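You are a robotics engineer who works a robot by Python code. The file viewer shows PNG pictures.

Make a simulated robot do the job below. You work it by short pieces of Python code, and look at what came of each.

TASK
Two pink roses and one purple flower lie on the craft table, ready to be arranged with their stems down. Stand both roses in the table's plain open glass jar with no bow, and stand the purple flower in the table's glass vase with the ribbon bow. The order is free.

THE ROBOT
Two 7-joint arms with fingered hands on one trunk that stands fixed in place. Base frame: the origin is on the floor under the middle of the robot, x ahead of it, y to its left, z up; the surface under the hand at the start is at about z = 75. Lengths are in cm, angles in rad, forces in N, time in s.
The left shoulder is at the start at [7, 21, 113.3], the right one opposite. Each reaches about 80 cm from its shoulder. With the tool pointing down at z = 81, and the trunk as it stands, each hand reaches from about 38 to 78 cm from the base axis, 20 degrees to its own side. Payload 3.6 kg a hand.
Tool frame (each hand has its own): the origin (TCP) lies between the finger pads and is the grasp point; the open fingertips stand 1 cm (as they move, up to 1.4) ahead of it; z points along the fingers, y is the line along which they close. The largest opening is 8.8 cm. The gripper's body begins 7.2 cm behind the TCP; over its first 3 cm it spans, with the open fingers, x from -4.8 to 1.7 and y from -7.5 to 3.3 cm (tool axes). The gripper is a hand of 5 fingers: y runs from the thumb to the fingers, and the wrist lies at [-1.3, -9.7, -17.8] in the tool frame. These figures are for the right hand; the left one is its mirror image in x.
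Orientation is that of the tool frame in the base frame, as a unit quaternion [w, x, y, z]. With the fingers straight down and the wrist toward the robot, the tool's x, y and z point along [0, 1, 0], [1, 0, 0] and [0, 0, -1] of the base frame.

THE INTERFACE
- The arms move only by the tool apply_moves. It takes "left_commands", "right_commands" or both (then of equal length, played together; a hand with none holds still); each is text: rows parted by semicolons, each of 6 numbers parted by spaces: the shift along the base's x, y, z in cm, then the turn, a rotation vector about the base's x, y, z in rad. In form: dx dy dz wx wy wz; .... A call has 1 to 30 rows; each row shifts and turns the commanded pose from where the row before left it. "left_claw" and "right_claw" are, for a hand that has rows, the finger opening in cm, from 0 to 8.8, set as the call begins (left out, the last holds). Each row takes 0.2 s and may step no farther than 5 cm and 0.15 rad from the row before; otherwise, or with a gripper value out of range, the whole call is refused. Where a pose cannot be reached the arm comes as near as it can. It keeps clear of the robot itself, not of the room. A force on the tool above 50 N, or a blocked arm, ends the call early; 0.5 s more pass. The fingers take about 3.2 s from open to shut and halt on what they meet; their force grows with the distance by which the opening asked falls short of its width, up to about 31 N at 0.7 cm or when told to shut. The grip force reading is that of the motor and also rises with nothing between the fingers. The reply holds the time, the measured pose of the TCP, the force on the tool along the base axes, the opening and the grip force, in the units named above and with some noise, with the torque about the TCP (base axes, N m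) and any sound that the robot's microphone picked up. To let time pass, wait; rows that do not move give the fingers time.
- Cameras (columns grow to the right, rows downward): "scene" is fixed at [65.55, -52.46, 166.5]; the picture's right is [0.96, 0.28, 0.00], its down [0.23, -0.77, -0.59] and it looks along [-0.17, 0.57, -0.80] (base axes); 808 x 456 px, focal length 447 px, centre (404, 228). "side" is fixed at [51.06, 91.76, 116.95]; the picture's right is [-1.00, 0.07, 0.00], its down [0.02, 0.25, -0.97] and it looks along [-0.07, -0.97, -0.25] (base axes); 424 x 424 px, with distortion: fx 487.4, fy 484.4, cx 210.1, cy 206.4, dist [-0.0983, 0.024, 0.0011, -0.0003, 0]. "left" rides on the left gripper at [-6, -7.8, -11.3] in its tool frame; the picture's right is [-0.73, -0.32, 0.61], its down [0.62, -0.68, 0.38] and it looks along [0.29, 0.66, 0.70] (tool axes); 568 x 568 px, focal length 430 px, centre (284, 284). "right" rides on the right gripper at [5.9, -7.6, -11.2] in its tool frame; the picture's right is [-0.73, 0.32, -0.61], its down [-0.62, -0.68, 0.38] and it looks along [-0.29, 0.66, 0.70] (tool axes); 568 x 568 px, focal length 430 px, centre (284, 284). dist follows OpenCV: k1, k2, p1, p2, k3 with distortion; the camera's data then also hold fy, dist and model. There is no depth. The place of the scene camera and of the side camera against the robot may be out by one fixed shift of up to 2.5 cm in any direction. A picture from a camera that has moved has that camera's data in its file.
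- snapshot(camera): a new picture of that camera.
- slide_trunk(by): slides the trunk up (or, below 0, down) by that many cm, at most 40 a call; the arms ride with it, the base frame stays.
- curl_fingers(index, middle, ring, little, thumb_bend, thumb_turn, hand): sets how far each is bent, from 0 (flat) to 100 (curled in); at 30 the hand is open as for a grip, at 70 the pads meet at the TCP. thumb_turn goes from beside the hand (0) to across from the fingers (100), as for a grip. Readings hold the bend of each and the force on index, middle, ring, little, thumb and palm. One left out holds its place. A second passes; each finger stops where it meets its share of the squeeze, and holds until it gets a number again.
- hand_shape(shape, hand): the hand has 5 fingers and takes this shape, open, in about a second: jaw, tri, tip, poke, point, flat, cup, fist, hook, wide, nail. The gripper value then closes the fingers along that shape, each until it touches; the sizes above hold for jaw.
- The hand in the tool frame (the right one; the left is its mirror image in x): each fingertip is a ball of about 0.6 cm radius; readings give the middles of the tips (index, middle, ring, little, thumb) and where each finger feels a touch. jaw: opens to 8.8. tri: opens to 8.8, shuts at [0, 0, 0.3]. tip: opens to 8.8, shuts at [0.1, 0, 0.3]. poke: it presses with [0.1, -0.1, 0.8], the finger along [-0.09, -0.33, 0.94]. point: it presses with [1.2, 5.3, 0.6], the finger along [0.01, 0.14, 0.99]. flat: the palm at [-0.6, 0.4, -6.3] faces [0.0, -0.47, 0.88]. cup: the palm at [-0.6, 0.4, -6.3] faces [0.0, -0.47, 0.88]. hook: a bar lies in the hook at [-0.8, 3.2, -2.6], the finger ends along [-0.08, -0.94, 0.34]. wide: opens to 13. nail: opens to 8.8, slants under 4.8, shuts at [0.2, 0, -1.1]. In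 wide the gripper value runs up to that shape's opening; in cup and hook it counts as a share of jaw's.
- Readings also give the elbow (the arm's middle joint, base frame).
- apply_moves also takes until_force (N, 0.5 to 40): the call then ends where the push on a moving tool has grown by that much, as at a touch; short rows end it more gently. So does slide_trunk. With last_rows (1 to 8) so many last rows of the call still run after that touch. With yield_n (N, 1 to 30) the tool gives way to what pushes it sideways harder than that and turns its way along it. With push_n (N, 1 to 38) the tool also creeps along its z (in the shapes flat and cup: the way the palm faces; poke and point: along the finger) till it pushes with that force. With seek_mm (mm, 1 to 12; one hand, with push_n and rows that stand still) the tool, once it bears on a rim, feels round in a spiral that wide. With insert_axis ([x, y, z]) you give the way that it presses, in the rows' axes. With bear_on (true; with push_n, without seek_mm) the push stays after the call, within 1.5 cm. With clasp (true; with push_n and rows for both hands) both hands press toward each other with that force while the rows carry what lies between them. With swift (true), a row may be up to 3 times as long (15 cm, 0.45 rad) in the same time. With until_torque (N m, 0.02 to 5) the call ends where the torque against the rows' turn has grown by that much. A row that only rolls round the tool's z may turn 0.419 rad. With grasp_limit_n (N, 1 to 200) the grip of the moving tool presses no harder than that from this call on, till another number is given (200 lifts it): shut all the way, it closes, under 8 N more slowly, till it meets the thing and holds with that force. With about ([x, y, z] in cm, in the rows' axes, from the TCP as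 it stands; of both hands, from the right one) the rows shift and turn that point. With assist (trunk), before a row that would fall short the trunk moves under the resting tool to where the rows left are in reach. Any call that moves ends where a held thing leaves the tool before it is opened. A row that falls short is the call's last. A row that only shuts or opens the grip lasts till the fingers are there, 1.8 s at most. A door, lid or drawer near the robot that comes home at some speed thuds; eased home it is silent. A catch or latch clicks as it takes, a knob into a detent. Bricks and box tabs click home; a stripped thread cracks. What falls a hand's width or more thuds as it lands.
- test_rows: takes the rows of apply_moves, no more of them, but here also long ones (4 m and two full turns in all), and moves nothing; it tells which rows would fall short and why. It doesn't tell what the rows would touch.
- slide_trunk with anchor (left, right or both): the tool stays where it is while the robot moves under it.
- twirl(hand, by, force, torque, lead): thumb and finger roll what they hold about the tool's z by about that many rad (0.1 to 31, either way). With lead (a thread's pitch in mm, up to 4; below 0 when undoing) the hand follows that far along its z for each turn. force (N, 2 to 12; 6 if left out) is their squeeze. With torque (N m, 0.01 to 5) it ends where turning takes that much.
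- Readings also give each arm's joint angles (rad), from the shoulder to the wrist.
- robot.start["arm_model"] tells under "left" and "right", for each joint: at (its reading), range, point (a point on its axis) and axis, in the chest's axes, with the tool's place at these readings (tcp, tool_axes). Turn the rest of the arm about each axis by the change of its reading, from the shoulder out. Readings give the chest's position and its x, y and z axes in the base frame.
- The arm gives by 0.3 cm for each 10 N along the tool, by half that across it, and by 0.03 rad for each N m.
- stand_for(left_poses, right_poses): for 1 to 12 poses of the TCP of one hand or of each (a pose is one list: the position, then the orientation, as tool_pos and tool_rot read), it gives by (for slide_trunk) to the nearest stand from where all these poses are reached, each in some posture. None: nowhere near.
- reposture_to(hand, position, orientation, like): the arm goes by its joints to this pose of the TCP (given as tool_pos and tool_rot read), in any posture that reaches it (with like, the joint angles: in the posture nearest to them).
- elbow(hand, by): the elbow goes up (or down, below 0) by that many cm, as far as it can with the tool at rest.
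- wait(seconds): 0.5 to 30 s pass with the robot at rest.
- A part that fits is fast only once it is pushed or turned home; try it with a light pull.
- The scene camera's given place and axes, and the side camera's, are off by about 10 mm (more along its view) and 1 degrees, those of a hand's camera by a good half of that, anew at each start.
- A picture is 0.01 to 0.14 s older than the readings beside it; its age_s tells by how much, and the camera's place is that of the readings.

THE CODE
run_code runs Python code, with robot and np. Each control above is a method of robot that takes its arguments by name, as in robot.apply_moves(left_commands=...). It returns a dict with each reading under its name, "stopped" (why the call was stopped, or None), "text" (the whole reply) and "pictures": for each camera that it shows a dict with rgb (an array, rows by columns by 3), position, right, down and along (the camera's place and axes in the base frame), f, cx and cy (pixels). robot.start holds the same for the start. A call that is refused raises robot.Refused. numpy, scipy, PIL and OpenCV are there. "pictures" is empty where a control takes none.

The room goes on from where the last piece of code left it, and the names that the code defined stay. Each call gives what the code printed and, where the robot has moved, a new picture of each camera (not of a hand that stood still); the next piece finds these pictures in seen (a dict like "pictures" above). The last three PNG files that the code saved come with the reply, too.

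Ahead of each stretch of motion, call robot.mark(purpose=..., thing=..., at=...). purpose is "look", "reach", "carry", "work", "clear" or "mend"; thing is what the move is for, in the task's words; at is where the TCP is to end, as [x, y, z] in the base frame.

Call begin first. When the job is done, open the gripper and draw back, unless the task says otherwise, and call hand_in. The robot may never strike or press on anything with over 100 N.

Request:
begin()

```text
The code runs in /workdir/runs/start0.
clock: 0.0
left_tool_pos: [47.11, 22.57, 113.04]
left_tool_rot: [-0.001, 0.707, 0.707, -0.001]
left_wrist_force: [-0.5, 0.5, 0.6]
left_moment: [-0.01, -0.01, 0.01]
left_grip_width: 8.77
left_finger_force: 0.1
left_shape: jaw
left_bend: [30.0, 30.0, 30.0, 30.0, 30.0, 97.0]
left_finger forces: [0.0, 0.0, 0.0, 0.1, 0.0, 0.0]
left_fingertips: [[-0.54, 4.88, 0.16], [0.89, 4.99, 0.21], [2.25, 5.02, -0.07], [3.6, 4.83, -1.6], [0.03, -5.03, 0.09]]
left_joint angles: [-0.255, 2.313, 0.583, 2.089, 1.77, -0.979, 0.979]
left_elbow: [14.68, 42.81, 133.81]
right_tool_pos: [51.0, -24.8, 108.86]
right_tool_rot: [0.0, 0.707, 0.707, 0.0]
right_wrist_force: [-0.7, -0.4, -1.2]
right_moment: [0.01, -0.01, 0.02]
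right_grip_width: 8.78
right_finger_force: 0.1
right_shape: jaw
right_bend: [30.0, 30.0, 30.0, 30.0, 30.0, 97.0]
right_finger forces: [0.0, 0.0, 0.1, 0.0, 0.0, 0.1]
right_fingertips: [[0.51, 4.92, 0.16], [-0.87, 4.96, 0.25], [-2.32, 5.03, -0.02], [-3.63, 4.84, -1.62], [0.01, -4.99, 0.06]]
right_joint angles: [-0.337, 2.384, 0.426, 2.011, -1.414, 0.773, -2.204]
right_elbow: [16.99, -41.1, 134.4]
trunk travel left (down, up): [-66.9, 27.1]
chest position: [0.21, -0.01, 113.41]
chest axes: [[1.0, -0.0002, -0.0021], [0.0002, 1.0, 0.0], [0.0021, 0.0, 1.0]]
at 0 s; pictures: scene, right, left, side
```

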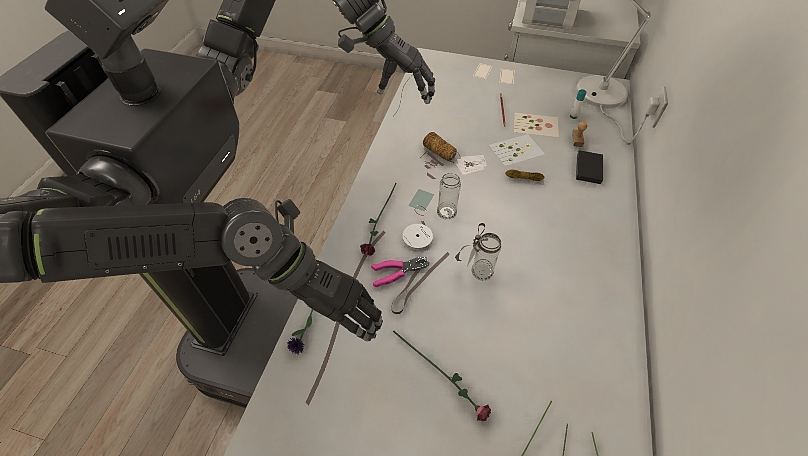

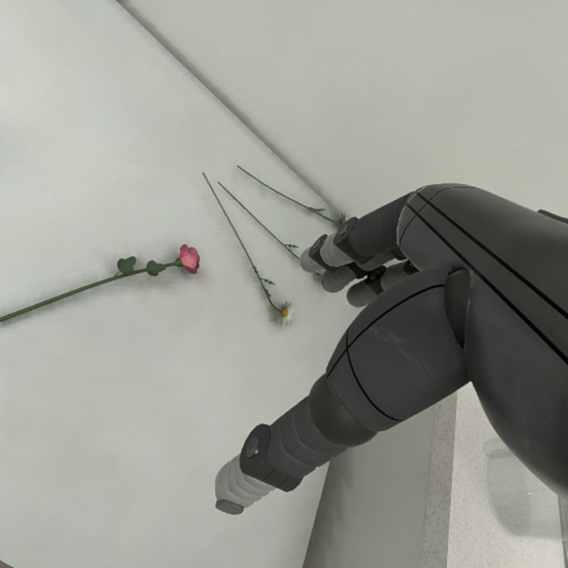

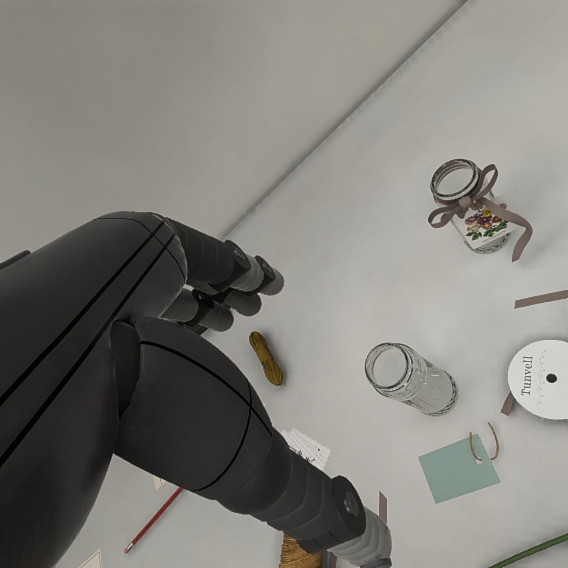

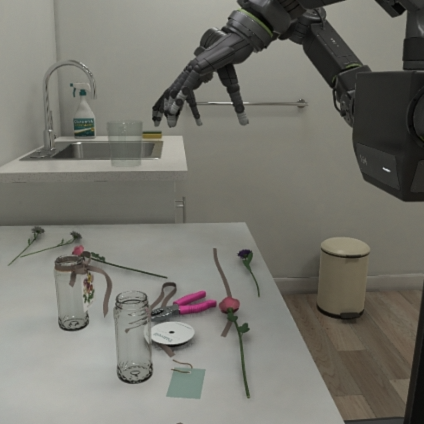

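```python
import cv2, numpy as np
from PIL import Image
S=robot.start
print(S.keys())
P=S['pictures']
for k,v in P.items():
    print(k,{a:(b if a!='rgb' else b.shape) for a,b in v.items()})
print(S['arm_model'])
def crop(p,x0,y0,x1,y1,s,name,grid=None):
    im=p['rgb'][y0:y1,x0:x1]
    im=cv2.resize(im,None,fx=s,fy=s,interpolation=cv2.INTER_CUBIC)
    if grid:
        im=im.copy()
        for x in range((x0//grid+1)*grid,x1,grid):
            X=int((x-x0+.5)*s); cv2.line(im,(X,0),(X,8),(255,255,0),1); cv2.putText(im,str(x),(X-12,20),0,.4,(255,255,0),1)
        for y in range((y0//grid+1)*grid,y1,grid):
            Y=int((y-y0+.5)*s); cv2.line(im,(0,Y),(8,Y),(255,255,0),1); cv2.putText(im,str(y),(10,Y+4),0,.4,(255,255,0),1)
    Image.fromarray(im).save(name)
crop(P['scene'],270,150,530,440,4,'a.png',20)
crop(P['side'],0,200,300,424,4,'b.png',20)
crop(P['left'],330,130,568,568,3,'c.png',20)
```

```text
dict_keys(['stopped', 'text', 'clock', 'left_tool_pos', 'left_tool_rot', 'left_wrist_force', 'left_moment', 'left_grip_width', 'left_finger_force', 'left_shape', 'left_bend', 'left_finger forces', 'left_fingertips', 'left_joint angles', 'left_elbow', 'right_tool_pos', 'right_tool_rot', 'right_wrist_force', 'right_moment', 'right_grip_width', 'right_finger_force', 'right_shape', 'right_bend', 'right_finger forces', 'right_fingertips', 'right_joint angles', 'right_elbow', 'trunk travel left (down, up)', 'chest position', 'chest axes', 'pictures', 'arm_model'])
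scene {'position': array([ 65.55, -52.46, 166.5 ]), 'right': array([0.9597, 0.2811, 0.    ]), 'down': array([ 0.226 , -0.7718, -0.5944]), 'along': array([-0.1671,  0.5704, -0.8042]), 'f': 447.2, 'cx': 404.0, 'cy': 228.0, 'age_s': 0.083, 'rgb': (456, 808, 3)}
right {'position': array([ 43.33, -19.19, 120.14]), 'right': array([ 0.3248, -0.7271,  0.6049]), 'down': array([-0.6832, -0.6226, -0.3815]), 'along': array([ 0.654 , -0.2894, -0.6989]), 'f': 429.8, 'cx': 284.0, 'cy': 284.0, 'age_s': 0.044, 'rgb': (568, 568, 3)}
left {'position': array([ 39.36,  16.62, 124.57]), 'right': array([-0.3237, -0.7258, -0.6069]), 'down': array([-0.6811,  0.624 , -0.383 ]), 'along': array([ 0.6568,  0.2893, -0.6964]), 'f': 429.8, 'cx': 284.0, 'cy': 284.0, 'age_s': 0.035, 'rgb': (568, 568, 3)}
side {'position': array([ 51.06,  91.76, 116.95]), 'right': array([-0.9975,  0.0702,  0.    ]), 'down': array([ 0.0175,  0.2495, -0.9682]), 'along': array([-0.0679, -0.9658, -0.2501]), 'f': 487.4, 'cx': 210.1, 'cy': 206.4, 'fy': 484.4, 'dist': array([-0.0983,  0.024 ,  0.0011, -0.0003,  0.    ]), 'model': 'radial', 'age_s': 0.091, 'rgb': (424, 424, 3)}
{'left': {'at': [-0.25517, 2.31256, 0.58329, 2.08986, 1.76924, -0.97913, 0.97913], 'range': [[-1.15192, 2.96706], [-0.40143, 2.56563], [-2.56563, 2.56563], [0.03491, 2.51327], [-2.86234, 2.86234], [-1.41372, 1.41372], [-3.00197, 3.00197]], 'point': [[6.76, 14.24, 0.03], [6.76, 21.03, 0.03], [8.32, 27.82, 6.05], [14.6, 42.56, 20.63], [22.92, 37.47, 21.02], [36.9, 23.83, 17.76], [40.23, 23.83, 13.37]], 'axis': [[0.0, -1.0, 0.0], [0.9681, 0.0, -0.2504], [-0.1692, -0.7373, -0.6541], [0.3791, 0.5639, -0.7337], [-0.706, 0.6888, 0.1646], [-0.6612, -0.5578, -0.5017], [-0.6045, -0.0001, 0.7966]], 'slides': [False, False, False, False, False, False, False], 'tcp': [46.65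, 22.57, 0.01], 'tool_axes': [[-0.0001, 1.0, 0.0], [1.0, 0.0001, 0.0033], [0.0033, 0.0, -1.0]]}, 'right': {'at': [-0.33737, 2.38464, 0.42569, 2.01062, -1.41372, 0.77318, -2.20348], 'range': [[-1.15192, 2.96706], [-0.40143, 2.56563], [-2.56563, 2.56563], [0.03491, 2.51327], [-2.86234, 2.86234], [-1.41372, 1.41372], [-3.00197, 3.00197]], 'point': [[6.76, -14.23, 0.03], [6.76, -21.03, 0.03], [8.96, -27.35, 6.35], [16.87, -41.22, 20.99], [25.77, -37.4, 19.77], [40.84, -26.24, 13.41], [44.16, -26.23, 9.03]], 'axis': [[0.0, -1.0, 0.0], [-0.9443, 0.0, 0.329], [0.2391, -0.6868, 0.6864], [-0.1841, 0.662, 0.7265], [0.7609, 0.5639, -0.3211], [-0.6434, 0.5912, -0.4864], [0.6036, 0.0009, -0.7973]], 'slides': [False, False, False, False, False, False, False], 'tcp': [50.57, -24.96, -4.35], 'tool_axes': [[-0.0007, 1.0, 0.0006], [1.0, 0.0007, 0.0022], [0.0022, 0.0006, -1.0]]}}
at 0 s; pictures: a.png, b.png, c.png
```

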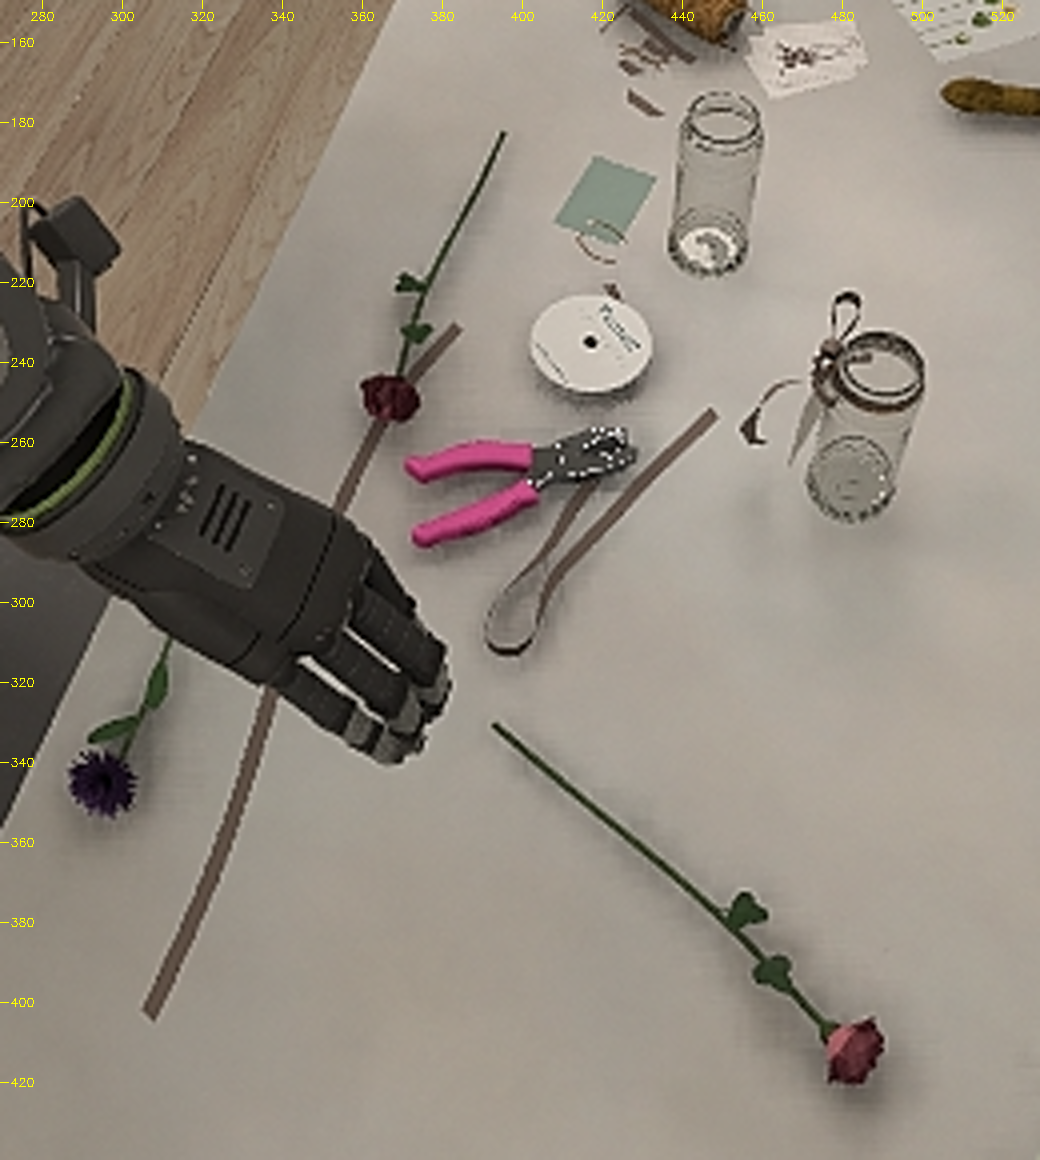

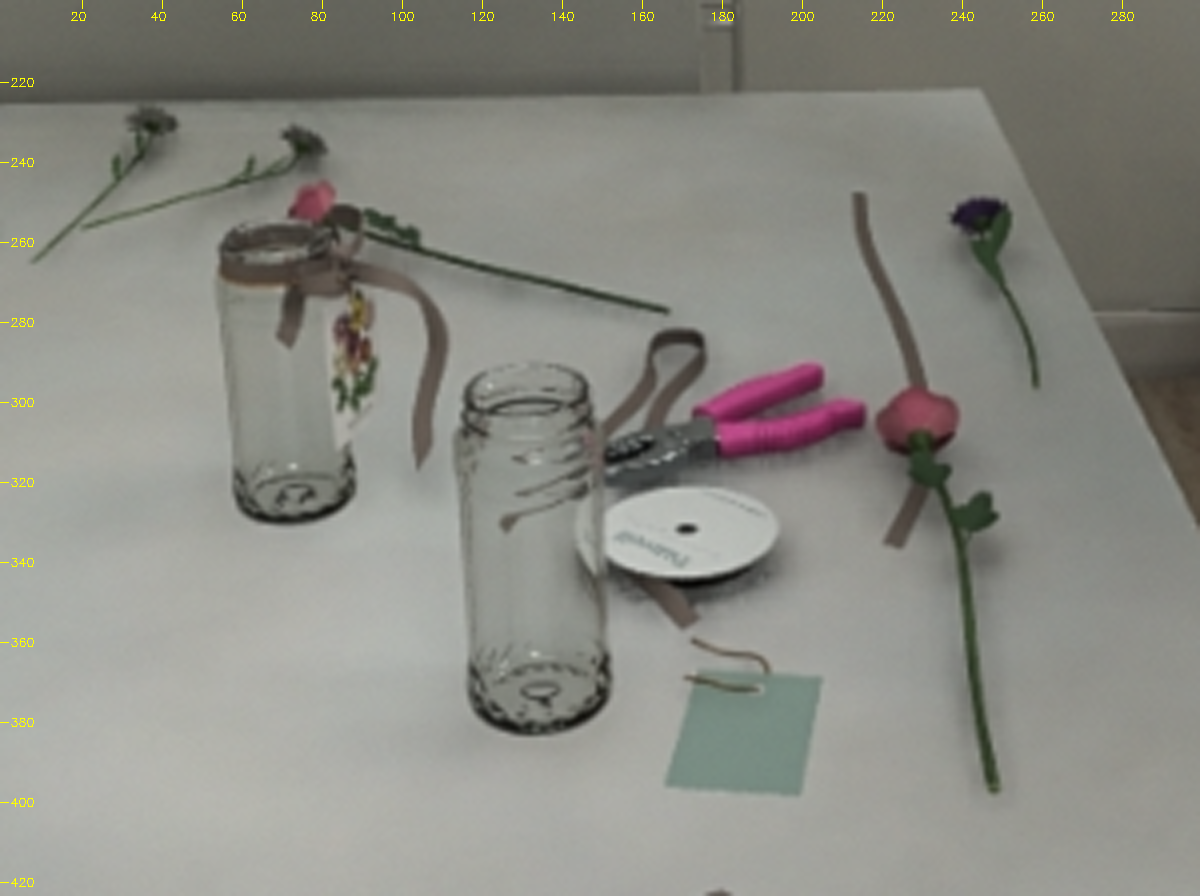

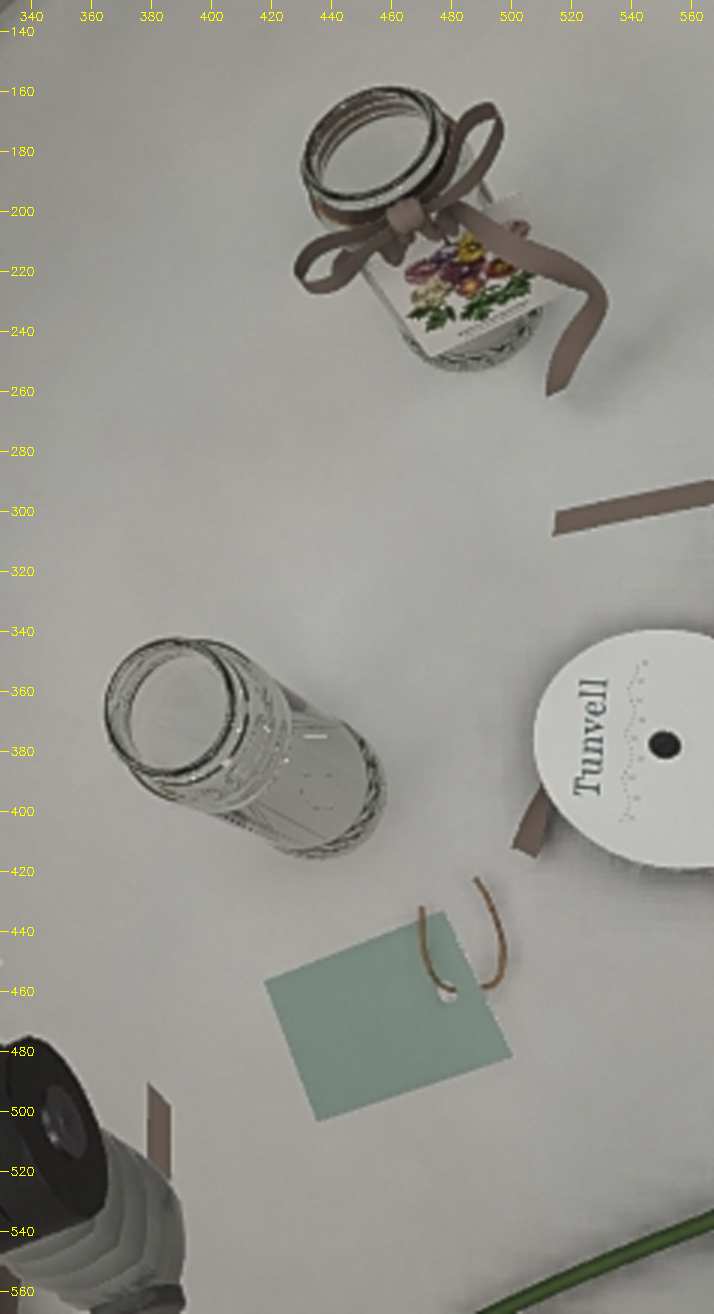

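```python
from scipy.spatial.transform import Rotation as R
from scipy.optimize import least_squares
np.set_printoptions(precision=2,suppress=True,linewidth=150)
def ray(p,u,v):
    x=(u-p['cx'])/p['f']; y=(v-p['cy'])/p.get('fy',p['f'])
    if 'dist' in p:
        K=np.array([[p['f'],0,p['cx']],[0,p['fy'],p['cy']],[0,0,1]])
        x,y=cv2.undistortPoints(np.array([[[u,v]]],float),K,np.array(p['dist']))[0,0]
    d=p['along']+x*p['right']+y*p['down']
    return np.array(p['position'],float),d/np.linalg.norm(d)
def onz(p,u,v,z=75):
    o,d=ray(p,u,v); return o+d*(z-o[2])/d[2]
def proj(p,X):
    q=np.array(X,float)-p['position']; z=q@p['along']; x=q@p['right']/z; y=q@p['down']/z
    if 'dist' in p:
        k1,k2,p1,p2,k3=p['dist']; r=x*x+y*y; k=1+k1*r+k2*r*r+k3*r**3
        x,y=x*k+2*p1*x*y+p2*(r+2*x*x), y*k+p1*(r+2*y*y)+2*p2*x*y
    return np.array([p['cx']+p['f']*x,p['cy']+p.get('fy',p['f'])*y]).T
def tri(obs):
    A=np.zeros((3,3));b=np.zeros(3);rs=[]
    for p,u,v in obs:
        o,d=ray(p,u,v);M=np.eye(3)-np.outer(d,d);A+=M;b+=M@o;rs.append((o,M))
    X=np.linalg.solve(A,b)
    return X,np.array([np.linalg.norm(M@(X-o)) for o,M in rs])
sc=lambda X,Y:('scene',270+X/4,150+Y/4)
sd=lambda X,Y:('side',X/4,200+Y/4)
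lf=lambda X,Y:('left',330+X/3,130+Y/3)
pts={
'r1end':[sc(503,132),sd(994,792)],
'r1head':[sc(390,398),sd(917,420)],
'r2end':[sc(494,724),sd(669,311)],
'r2head':[sc(855,1051),sd(312,201),('right',189.5,259)],
'phead':[sc(103,784),sd(980,215)],
'spool':[sc(591,342),sd(687,528),lf(665,745)],
'card1':[sc(596,156),sd(801,795),lf(318,1121)],
'card2':[sc(657,178),sd(665,785),lf(264,982)],
'card3':[sc(554,221),sd(823,677),lf(513,1055)],
'jartop':[sc(724,116),sd(527,388),lf(171,707)],
'vasetop':[sc(883,364),sd(277,241),lf(374,146)],
'jarbot':[sc(708,245),sd(540,695)],
'vasebot':[sc(851,481),sd(294,495)],
'ribend':[sc(713,412),sd(505,525),lf(554,524)],
'rib2a':[sc(459,327),sd(893,545)],
'rib2b':[sc(149,1018),sd(859,194)],
'plier':[sc(407,466),sd(864,413)],
}
for k,o in pts.items():
    X,e=tri([(P[c],u,v) for c,u,v in o])
    print(k,X,e,[onz(P[c],u,v)[:2] for c,u,v in o])
crop(P['right'],0,140,360,360,3,'a.png',20)
crop(P['scene'],480,380,640,456,6,'b.png',20)
```

```text
r1end [39.97 29.72 71.13] [0.97 0.97] [array([40.04, 26.56]), array([41.82, 35.27])]
r1head [40.34  4.06 74.09] [0.78 0.78] [array([39.78,  3.61]), array([41.35,  6.33])]
r2end [ 52.73 -13.94  72.65] [0.89 0.89] [array([ 52.17, -14.93]), array([53.47, -8.05])]
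r2head [ 75.56 -25.17  76.12] [2.02 0.59 1.62] [array([ 74.04, -26.16]), array([ 76.61, -27.55]), array([ 78.02, -24.39])]
phead [ 33.57 -23.93  74.51] [0.51 0.51] [array([ 33.2 , -24.02]), array([ 34.31, -22.15])]
spool [51.79 14.02 73.34] [2.17 0.75 1.81] [array([50.51, 11.16]), array([52.37, 16.14]), array([52.44, 15.52])]
card1 [47.54 31.33 71.89] [2.47 0.78 2.15] [array([46.75, 26.24]), array([48.41, 34.95]), array([48.06, 32.36])]
card2 [52.37 30.53 72.02] [2.62 0.87 2.16] [array([51.2, 25.5]), array([53.05, 34.09]), array([52.76, 31.62])]
card3 [46.36 24.23 72.13] [2.24 0.75 1.95] [array([45.58, 19.95]), array([47.22, 27.86]), array([46.93, 25.44])]
jartop [57.19 24.91 85.6 ] [2.5  0.86 1.92] [array([54.28, 32.29]), array([60.44,  1.45]), array([63.74, 29.3 ])]
vasetop [69.85  8.66 85.65] [2.28 0.74 1.64] [array([68.41, 14.65]), array([ 77.37, -20.35]), array([80.21,  7.7 ])]
jarbot [56.86 23.48 71.87] [1.4 1.4] [array([55.8 , 20.83]), array([57.75, 28.4 ])]
vasebot [69.53  7.64 72.53] [1.47 1.47] [array([68.02,  5.71]), array([69.95, 12.2 ])]
ribend [60.4  11.66 72.55] [2.21 0.46 2.  ] [array([59.05,  8.19]), array([60.23, 15.41]), array([60.81, 13.27])]
rib2a [42.22 12.08 71.72] [0.84 0.84] [array([42.2 ,  9.94]), array([43.65, 18.19])]
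rib2b [ 40.36 -33.95  72.57] [0.61 0.61] [array([ 40.4 , -34.41]), array([ 41.53, -26.63])]
plier [42.63  0.44 72.8 ] [0.81 0.81] [array([42.35, -0.72]), array([43.84,  5.38])]
at 0 s; pictures: a.png, b.png
```

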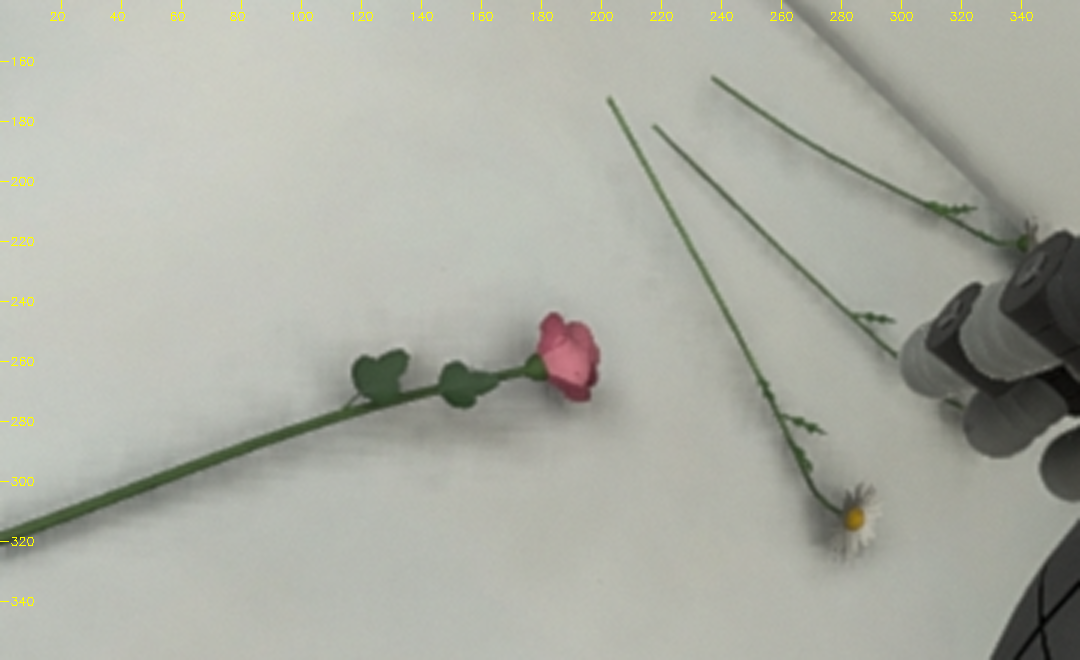

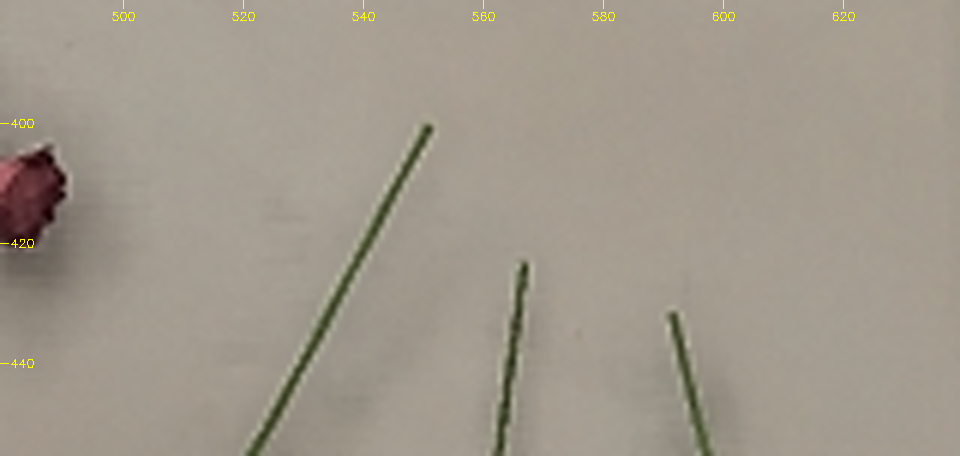

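```python
def Rq(q): return R.from_quat([q[1],q[2],q[3],q[0]]).as_matrix()
def qR(M):
    q=R.from_matrix(M).as_quat(); return [float(q[3]),float(q[0]),float(q[1]),float(q[2])]
def tips(s,h): return np.array(s[h+'_tool_pos'])+np.array(s[h+'_fingertips'])@Rq(s[h+'_tool_rot']).T
for h in('left','right'):
    T=tips(S,h);print(h,T)
    for c in('scene','side',h): print(c,proj(P[c],T).tolist())
def avg(c,n=6):
    L=[robot.snapshot(camera=c)['pictures'][c] for i in range(n)]
    p=dict(L[0]);p['rgb']=np.mean([l['rgb'] for l in L],0).round().astype(np.uint8)
    for k in('position','right','down','along'): p[k]=np.mean([l[k] for l in L],0)
    return p
P0={c:avg(c) for c in P}
def br(p,g=0.6):
    q=dict(p);q['rgb']=(255*(p['rgb']/255.)**g).astype(np.uint8);return q
crop(br(P0['scene']),360,30,460,120,9,'a.png',10)
crop(br(P0['scene']),320,280,400,350,10,'b.png',10)
crop(br(P0['side']),140,60,270,140,8,'c.png',10)
```

```text
left [[ 51.99  22.03 112.87]
 [ 52.1   23.46 112.82]
 [ 52.13  24.82 113.1 ]
 [ 51.94  26.17 114.63]
 [ 42.08  22.6  112.96]]
scene [[444.3258098946465, 82.08641904517694], [446.50249924937896, 78.17722453684178], [448.3059282679106, 73.0359031164227], [449.53353842805313, 62.250803600310206], [396.90264914406, 71.54190508959937]]
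side [[168.74811693040914, 111.66002246879513], [167.8293342319334, 112.6411513915124], [167.42074298624075, 111.17865254794896], [168.46660421747356, 100.12220543160048], [239.1925953380688, 110.88564772097263]]
left [[262.2431663952988, 266.25565870041777], [238.6664371674924, 286.16134479862427], [212.4465232436439, 302.6507021042787], [165.01301724877976, 312.640051196037], [351.5485450227502, 518.3467158368217]]
right [[ 55.92 -24.29 108.7 ]
 [ 55.96 -25.67 108.61]
 [ 56.03 -27.12 108.88]
 [ 55.84 -28.43 110.48]
 [ 46.01 -24.79 108.8 ]]
scene [[394.7763472379821, 300.75585437123925], [392.2074982467705, 309.5322394080845], [389.56757110284946, 317.89771546395247], [385.01117403444096, 321.00517437928715], [329.0150694597296, 286.24926170552067]]
side [[154.71632208415957, 117.9840768162786], [154.7906430657121, 117.94924766262967], [154.71346426848837, 116.39642784006519], [155.55967094892927, 109.40830067072972], [196.81229825465553, 117.09546996132751]]
right [[305.2988366140238, 258.22280155181375], [327.45176621798083, 279.3774937946752], [355.6634986461549, 296.9442002308997], [404.54823041102475, 305.7568953431509], [211.06594335052134, 511.5423489713942]]
at 0 s; pictures: a.png, b.png, c.png
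```

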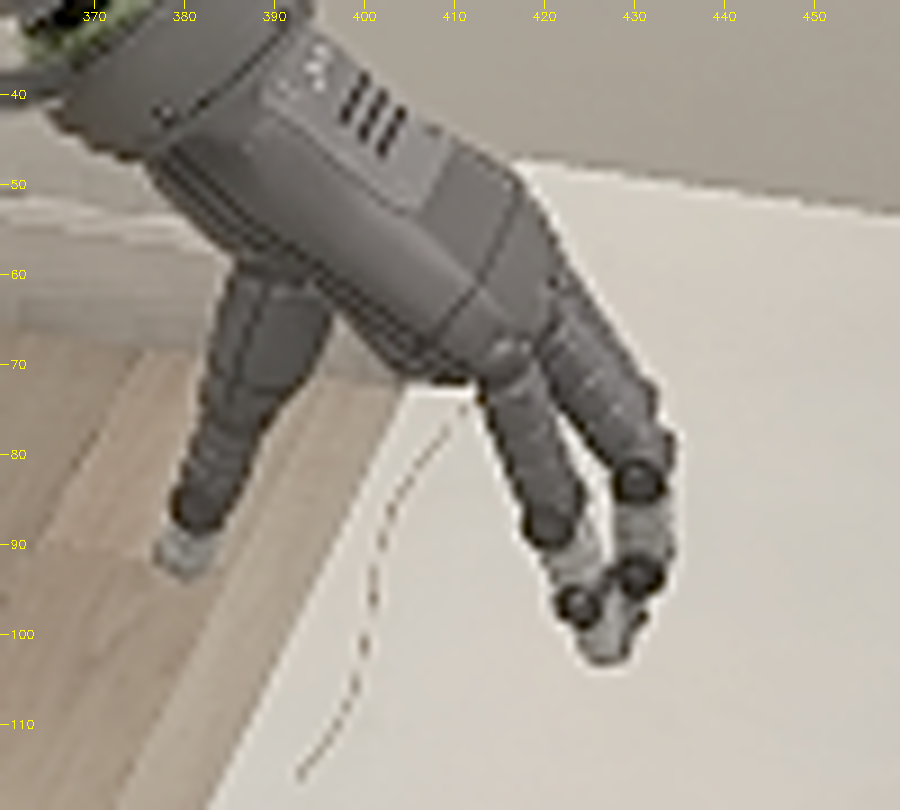

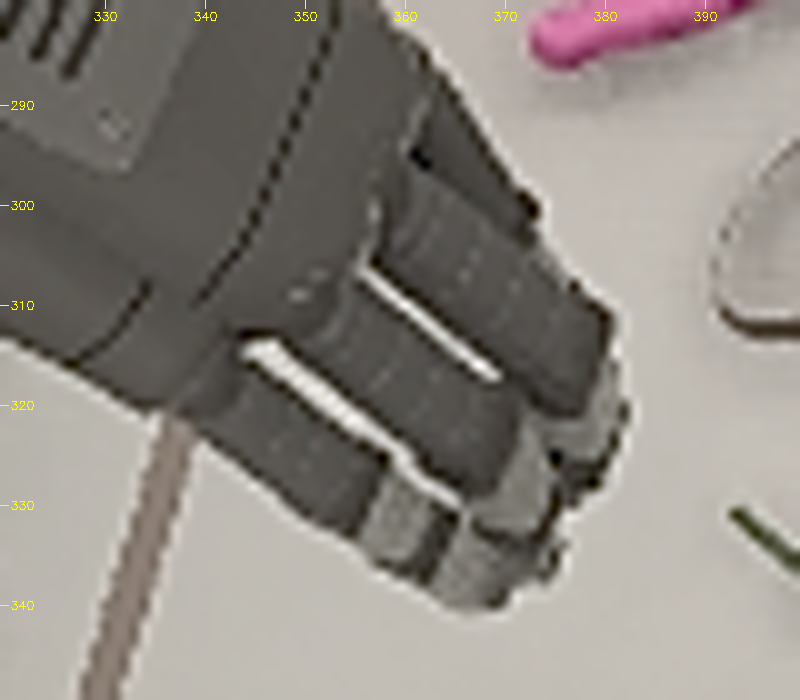

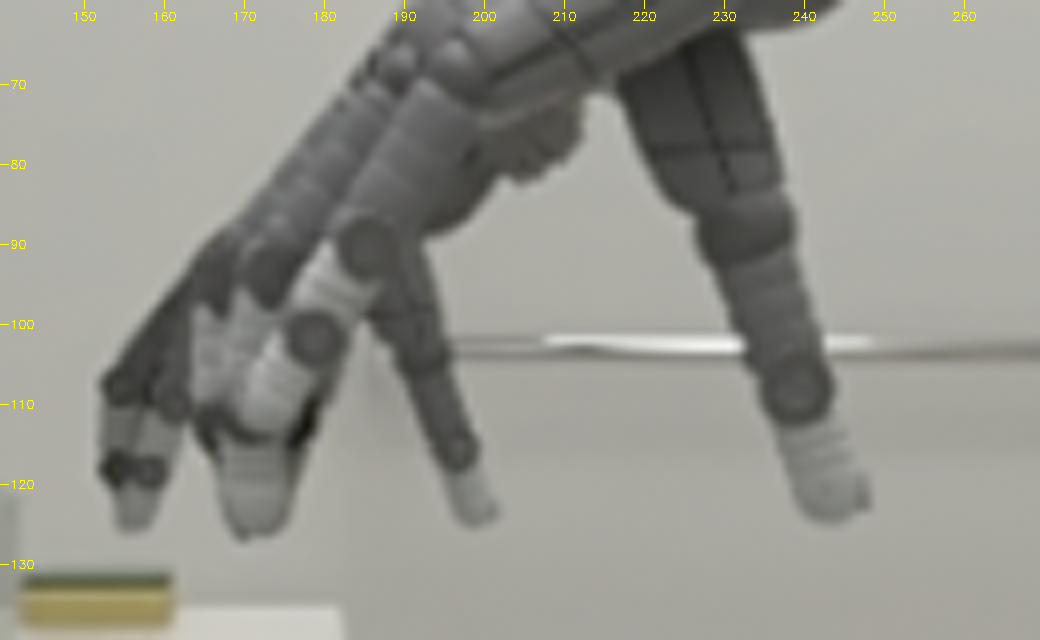

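```python
crop(br(P0['right']),190,200,430,540,4,'a.png',20)
crop(br(P0['left']),170,220,410,568,4,'b.png',20)
crop(br(P0['side'],0.8),200,230,280,410,7,'c.png',10)
```

```text
at 0 s; pictures: a.png, b.png, c.png
```

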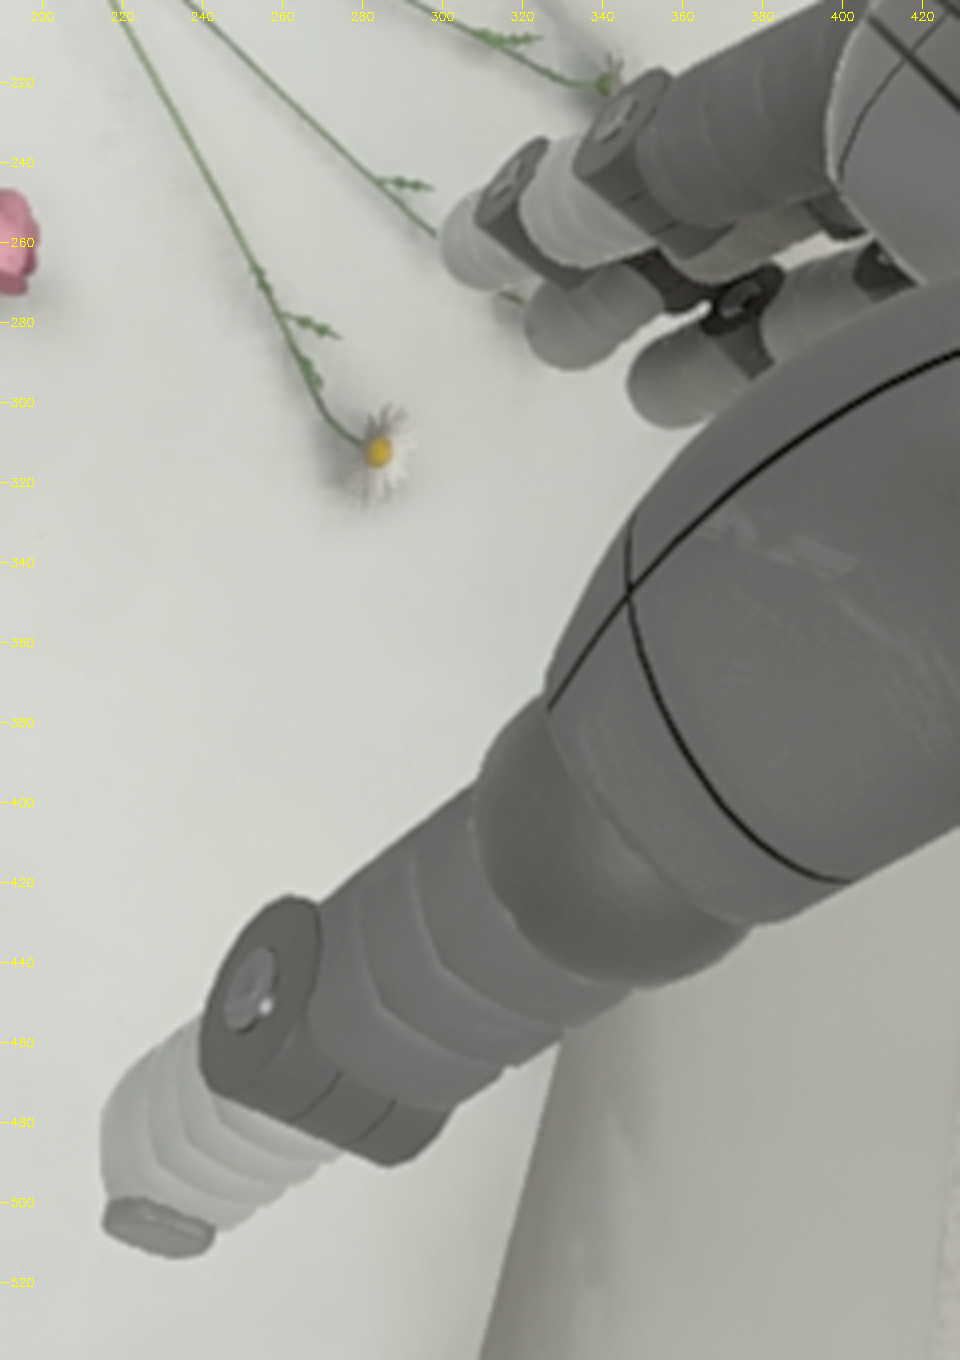

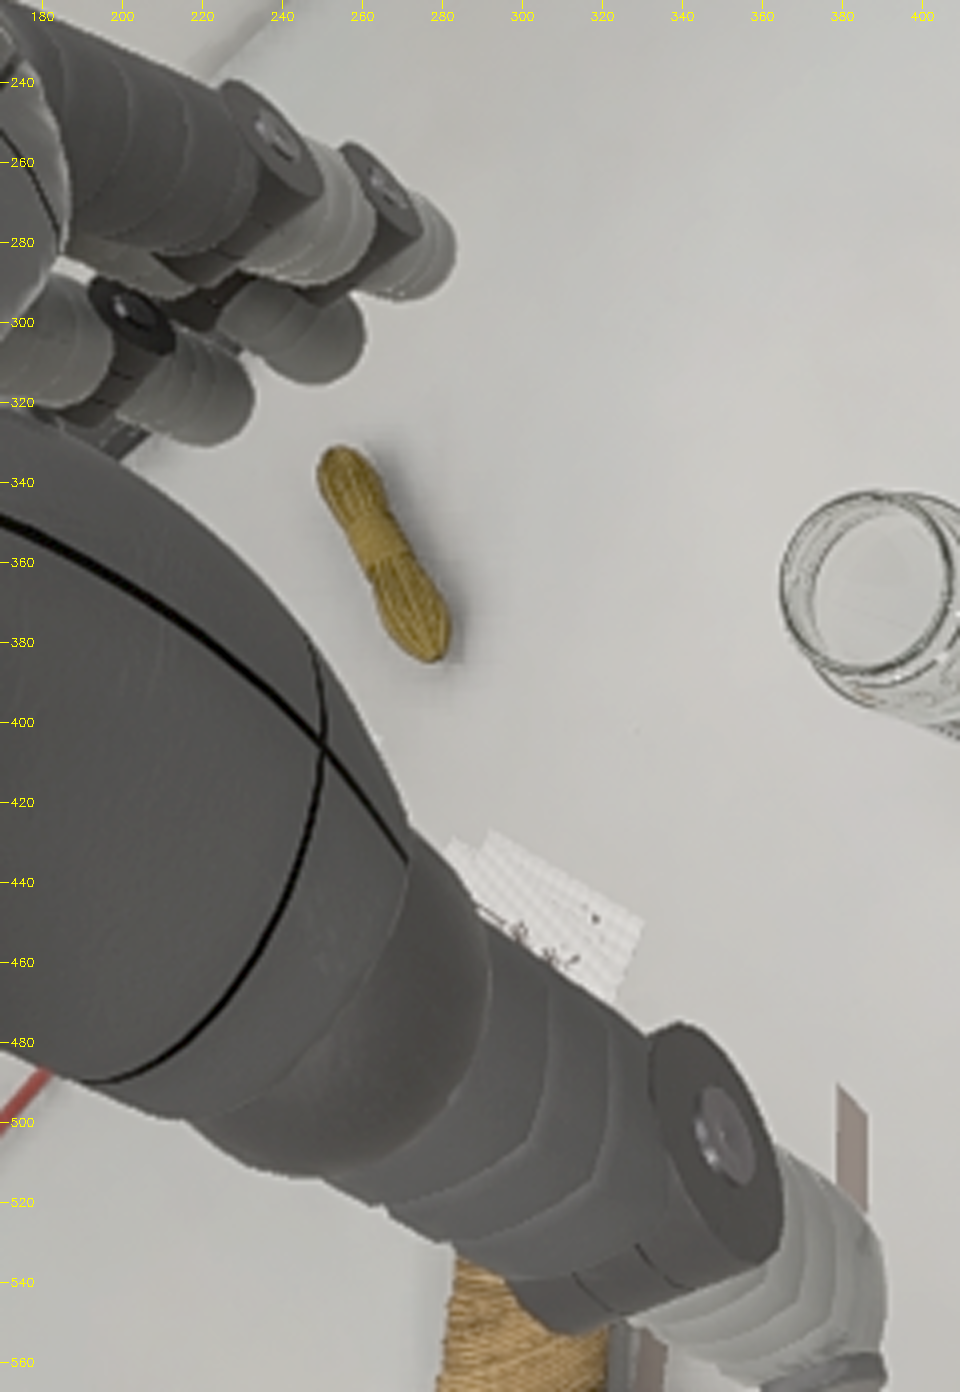

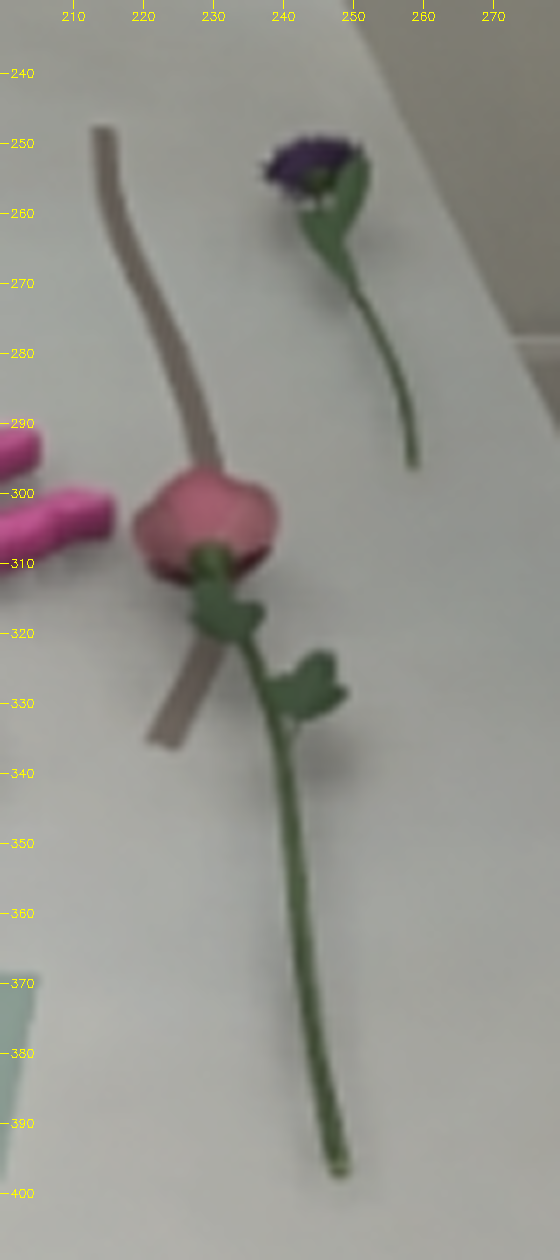

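```python
CAMS=['scene','side','left','right']
COR={c:np.zeros(6) for c in CAMS}
def fix(p,c,cor=None):
    k=COR[c] if cor is None else cor
    M=np.array([p['right'],p['down'],p['along']]).T
    q=dict(p); q['position']=p['position']+M@k[:3]
    M2=M@R.from_rotvec(k[3:]).as_matrix()
    q['right'],q['down'],q['along']=M2.T
    return q
OBS={k:[(c,P0[c],u,v,1.0) for c,u,v in o] for k,o in pts.items()}
OBS['d1']=[('scene',P0['scene'],480+429/6,380+126/6,1),('right',P0['right'],610/3,140+98/3,1)]
OBS['d2']=[('scene',P0['scene'],480+525/6,380+263/6,1),('right',P0['right'],655/3,140+125/3,1),('side',P0['side'],83/4,200+228/4,99)]
OBS['d3']=[('scene',P0['scene'],480+673/6,380+312/6,1),('right',P0['right'],712/3,140+77/3,1)]
OBS['twine']=[('scene',P0['scene'],525,175.5,2),('left',P0['left'],265.5,358,2)]
FLAT={'card1':0.05,'card2':0.05,'card3':0.05,'ribend':0.05,'rib2a':.05,'rib2b':.05,'d1':.15,'d2':.15,'d3':.15,'r1end':.3,'r2end':.3}
TL,TR=tips(S,'left'),tips(S,'right')
KN=[('scene',P0['scene'],TL[4],380,90,1.2),('scene',P0['scene'],TL[0],426.5,100.3,1.2),('scene',P0['scene'],TR[2],372,334,2),
('side',P0['side'],TL[4],243.2,120.5,1),('side',P0['side'],TR[4],198.7,122.6,1),('side',P0['side'],TL[3],172.5,109.5,1),('side',P0['side'],TL[1],171,122.5,1),('side',P0['side'],TR[1],156,123.5,1)]
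for i,uv in zip([0,1,2,4],[(311.5,260),(332.5,280),(358,294.5),(235.5,485)]): KN.append(('right',P['right'],TR[i],*uv,3 if i<4 else 5))
for i,uv in zip([0,1,2,4],[(271,281),(248,303),(220.5,318),(367,546)]): KN.append(('left',P['left'],TL[i],*uv,3 if i<4 else 5))
ZT=[75,0.7]
def ba(verbose=True):
    names=list(OBS)
    X0=[tri([(fix(p,c),u,v) for c,p,u,v,s in OBS[n] if s<50])[0] for n in names]
    x0=np.r_[np.concatenate([COR[c] for c in CAMS]),ZT[0],np.ravel(X0)]
    def res(x,show=False):
        cor={c:x[6*i:6*i+6] for i,c in enumerate(CAMS)}; zt=x[24]; X=x[25:].reshape(-1,3); r=[]
        for c in CAMS:
            f=c in('scene','side'); r+=list(cor[c][:3]/(2 if f else .6))+list(cor[c][3:]/(.02 if f else .012))
        r.append((zt-ZT[0])/ZT[1])
        for n,Xn in zip(names,X):
            e=[(proj(fix(p,c,cor[c]),Xn)-[u,v]) for c,p,u,v,s in OBS[n]]
            for ee,o in zip(e,OBS[n]): r+=list(ee/o[4])
            if n in FLAT: r.append((Xn[2]-zt-FLAT[n])/.1)
            if show: print(n,Xn,np.ravel(e).round(1))
        for c,p,Xk,u,v,s in KN:
            e=proj(fix(p,c,cor[c]),Xk)-[u,v]; r+=list(e/s)
            if show: print(c,e.round(1),end='; ')
        return np.array(r)
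    s=least_squares(res,x0,loss='soft_l1')
    res(s.x,verbose)
    for i,c in enumerate(CAMS): COR[c]=s.x[6*i:6*i+6]; print(c,COR[c][:3],np.degrees(COR[c][3:]))
    print('table',s.x[24])
    return dict(zip(names,s.x[25:].reshape(-1,3)))
W=ba()
```

```text
r1end [41.81 32.97 75.43] [ 0.4 -0.6  0.1 -0.4]
r1head [41.76  7.34 77.28] [ 0.  0.  0. -0.]
r2end [ 53.69 -11.01  75.46] [-0.1 -0.2 -0.2 -0.4]
r2head [ 75.55 -23.64  77.1 ] [-0.6 -0.   0.7  2.5  0.7 -0.7]
phead [ 34.83 -20.6   77.23] [-0. -0. -0.  0.]
spool [52.54 15.45 76.4 ] [-0.1  0.   0.1  0.  -0.  -0.1]
card1 [48.57 32.4  75.2 ] [-0.3 -0.1 -0.1 -0.3 -0.1  0.1]
card2 [53.29 31.59 75.2 ] [ 0.1 -0.3  0.1 -0.2 -0.  -0.1]
card3 [47.37 25.43 75.26] [-0.3  0.7 -0.2  0.4  0.   0.1]
jartop [58.05 25.93 88.03] [-0.4  0.2  0.2  0.1 -0.2 -0.2]
vasetop [70.35  9.72 87.74] [-0.6  0.3 -0.2 -0.1 -0.1 -0. ]
jarbot [58.06 26.2  75.43] [ 0.2  0.   0.1 -0. ]
vasebot [70.37  9.99 75.47] [0.2 0.  0.1 0. ]
ribend [61.11 13.07 75.27] [ 0.  -0.4 -3.   0.9  0.8  0.2]
rib2a [43.68 15.3  75.22] [-0.2 -0.1 -0.2 -0. ]
rib2b [ 41.38 -30.74  75.21] [ 0.1 -0.   0.1 -0.3]
plier [43.95  3.66 75.92] [-0. -0. -0.  0.]
d1 [ 89.16 -17.22  75.38] [ 2.8  0.6 -8.6  0.8]
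d2 [ 91.78 -20.72  75.27] [ -0.8  -0.7   2.4  -0.5 -11.1   7.7]
d3 [ 96.7  -21.13  75.36] [ 0.7  0.2 -1.   0.5]
twine [76.9  44.97 75.69] [-0.1  0.1 -0.1 -0. ]
scene [0.4 0.5]; scene [ 0.3 -0.1]; scene [0.3 0.1]; side [0.2 0.1]; side [-0.1 -0.1]; side [-0.2  0.3]; side [ 0.3 -0.4]; side [ 0.3 -0.4]; right [ 0.9 -0.9]; right [ 0.3 -1. ]; right [1.  1.1]; right [-6.9  1.5]; left [-0.2  1.2]; left [-1.1 -1.1]; left [0.1 0.5]; left [ 1.5 -2.4]; scene [ 2.17 -0.59 -1.16] [1.6  0.47 0.95]
side [-0.68 -1.53  0.7 ] [-0.04  0.19 -0.38]
left [-0.46 -0.68  0.07] [-0.03  0.31  0.42]
right [-0.26 -0.09 -1.31] [-0.41 -0.34 -0.48]
table 75.17429209685805
at 0 s; pictures: none, as the robot has not moved
```

```python
OBS['d2']=OBS['d2'][:2]
F={c:fix(P0[c],c) for c in CAMS}
print('purple end',onz(F['side'],258.5,296,75.4))
for nm,c,uvs,z in [('jar','left',[(365.5,366),(408,366),(388,343),(385,389)],88.0),('vase','left',[(431,186),(479,171),(458,158.5),(450,198)],87.7)]:
    print(nm,[onz(F[c],*uv,z)[:2] for uv in uvs])
crop(br(P0['scene'],.8),350,175,410,265,12,'a.png',10)
crop(br(P0['scene'],.8),385,320,505,430,9,'b.png',10)
crop(br(P0['side'],.8),60,235,180,290,9,'c.png',10)
R0=np.array([[0,1,0],[1,0,0],[0,0,-1.]])
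Rz=lambda a:R.from_euler('z',a,degrees=True).as_matrix()
Rx=lambda a:R.from_euler('x',a,degrees=True).as_matrix()
Ry=lambda a:R.from_euler('y',a,degrees=True).as_matrix()
def pose(p,M): return [float(a) for a in p]+qR(M)
for nm,h,p,M in [('r1 pick','left',[42,18,76.2],R0),
 ('r1 ins','left',[58,26,105],Rz(30)@Rx(-90)@R0),('r1 ins','left',[58,26,93],Rz(30)@Rx(-90)@R0),('r1 ins','left',[58,26,93],Rz(0)@Rx(-90)@R0),
 ('r2 pick','right',[66,-18,76.2],Rz(60)@R0),
 ('r2 ins','right',[58,26,105],Rz(110)@Rx(-90)@R0),('r2 ins','right',[58,26,92],Rz(110)@Rx(-90)@R0),
 ('p pick','right',[35,-12,76],R0),('p pick','left',[35,-12,76],R0),
 ('p ins','right',[70,10,92],Rz(100)@Rx(-90)@R0),('p ins','left',[70,10,92],Rz(30)@Rx(-90)@R0)]:
    r=robot.stand_for(**{h+'_poses':[pose(p,M)]}); print(nm,h,r['text'])
```

```text
purple end [34.86 -0.25 75.4 ]
jar [array([59.32, 27.78]), array([56.81, 24.27]), array([59.85, 24.68]), array([56.29, 27.24])]
vase [array([71.68, 11.77]), array([69.14,  7.69]), array([72.16,  8.02]), array([68.84, 11.36])]
r1 pick left by: 0.0
r1 ins left by: 0.0
r1 ins left by: 0.0
r1 ins left by: -20.0
r2 pick right by: -20.0
r2 ins right by: 0.0
r2 ins right by: -20.0
p pick right by: 0.0
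p pick left by: 0.0
p ins right by: -20.0
p ins left by: -10.0
at 0 s; pictures: scene, side, a.png, b.png, c.png
```

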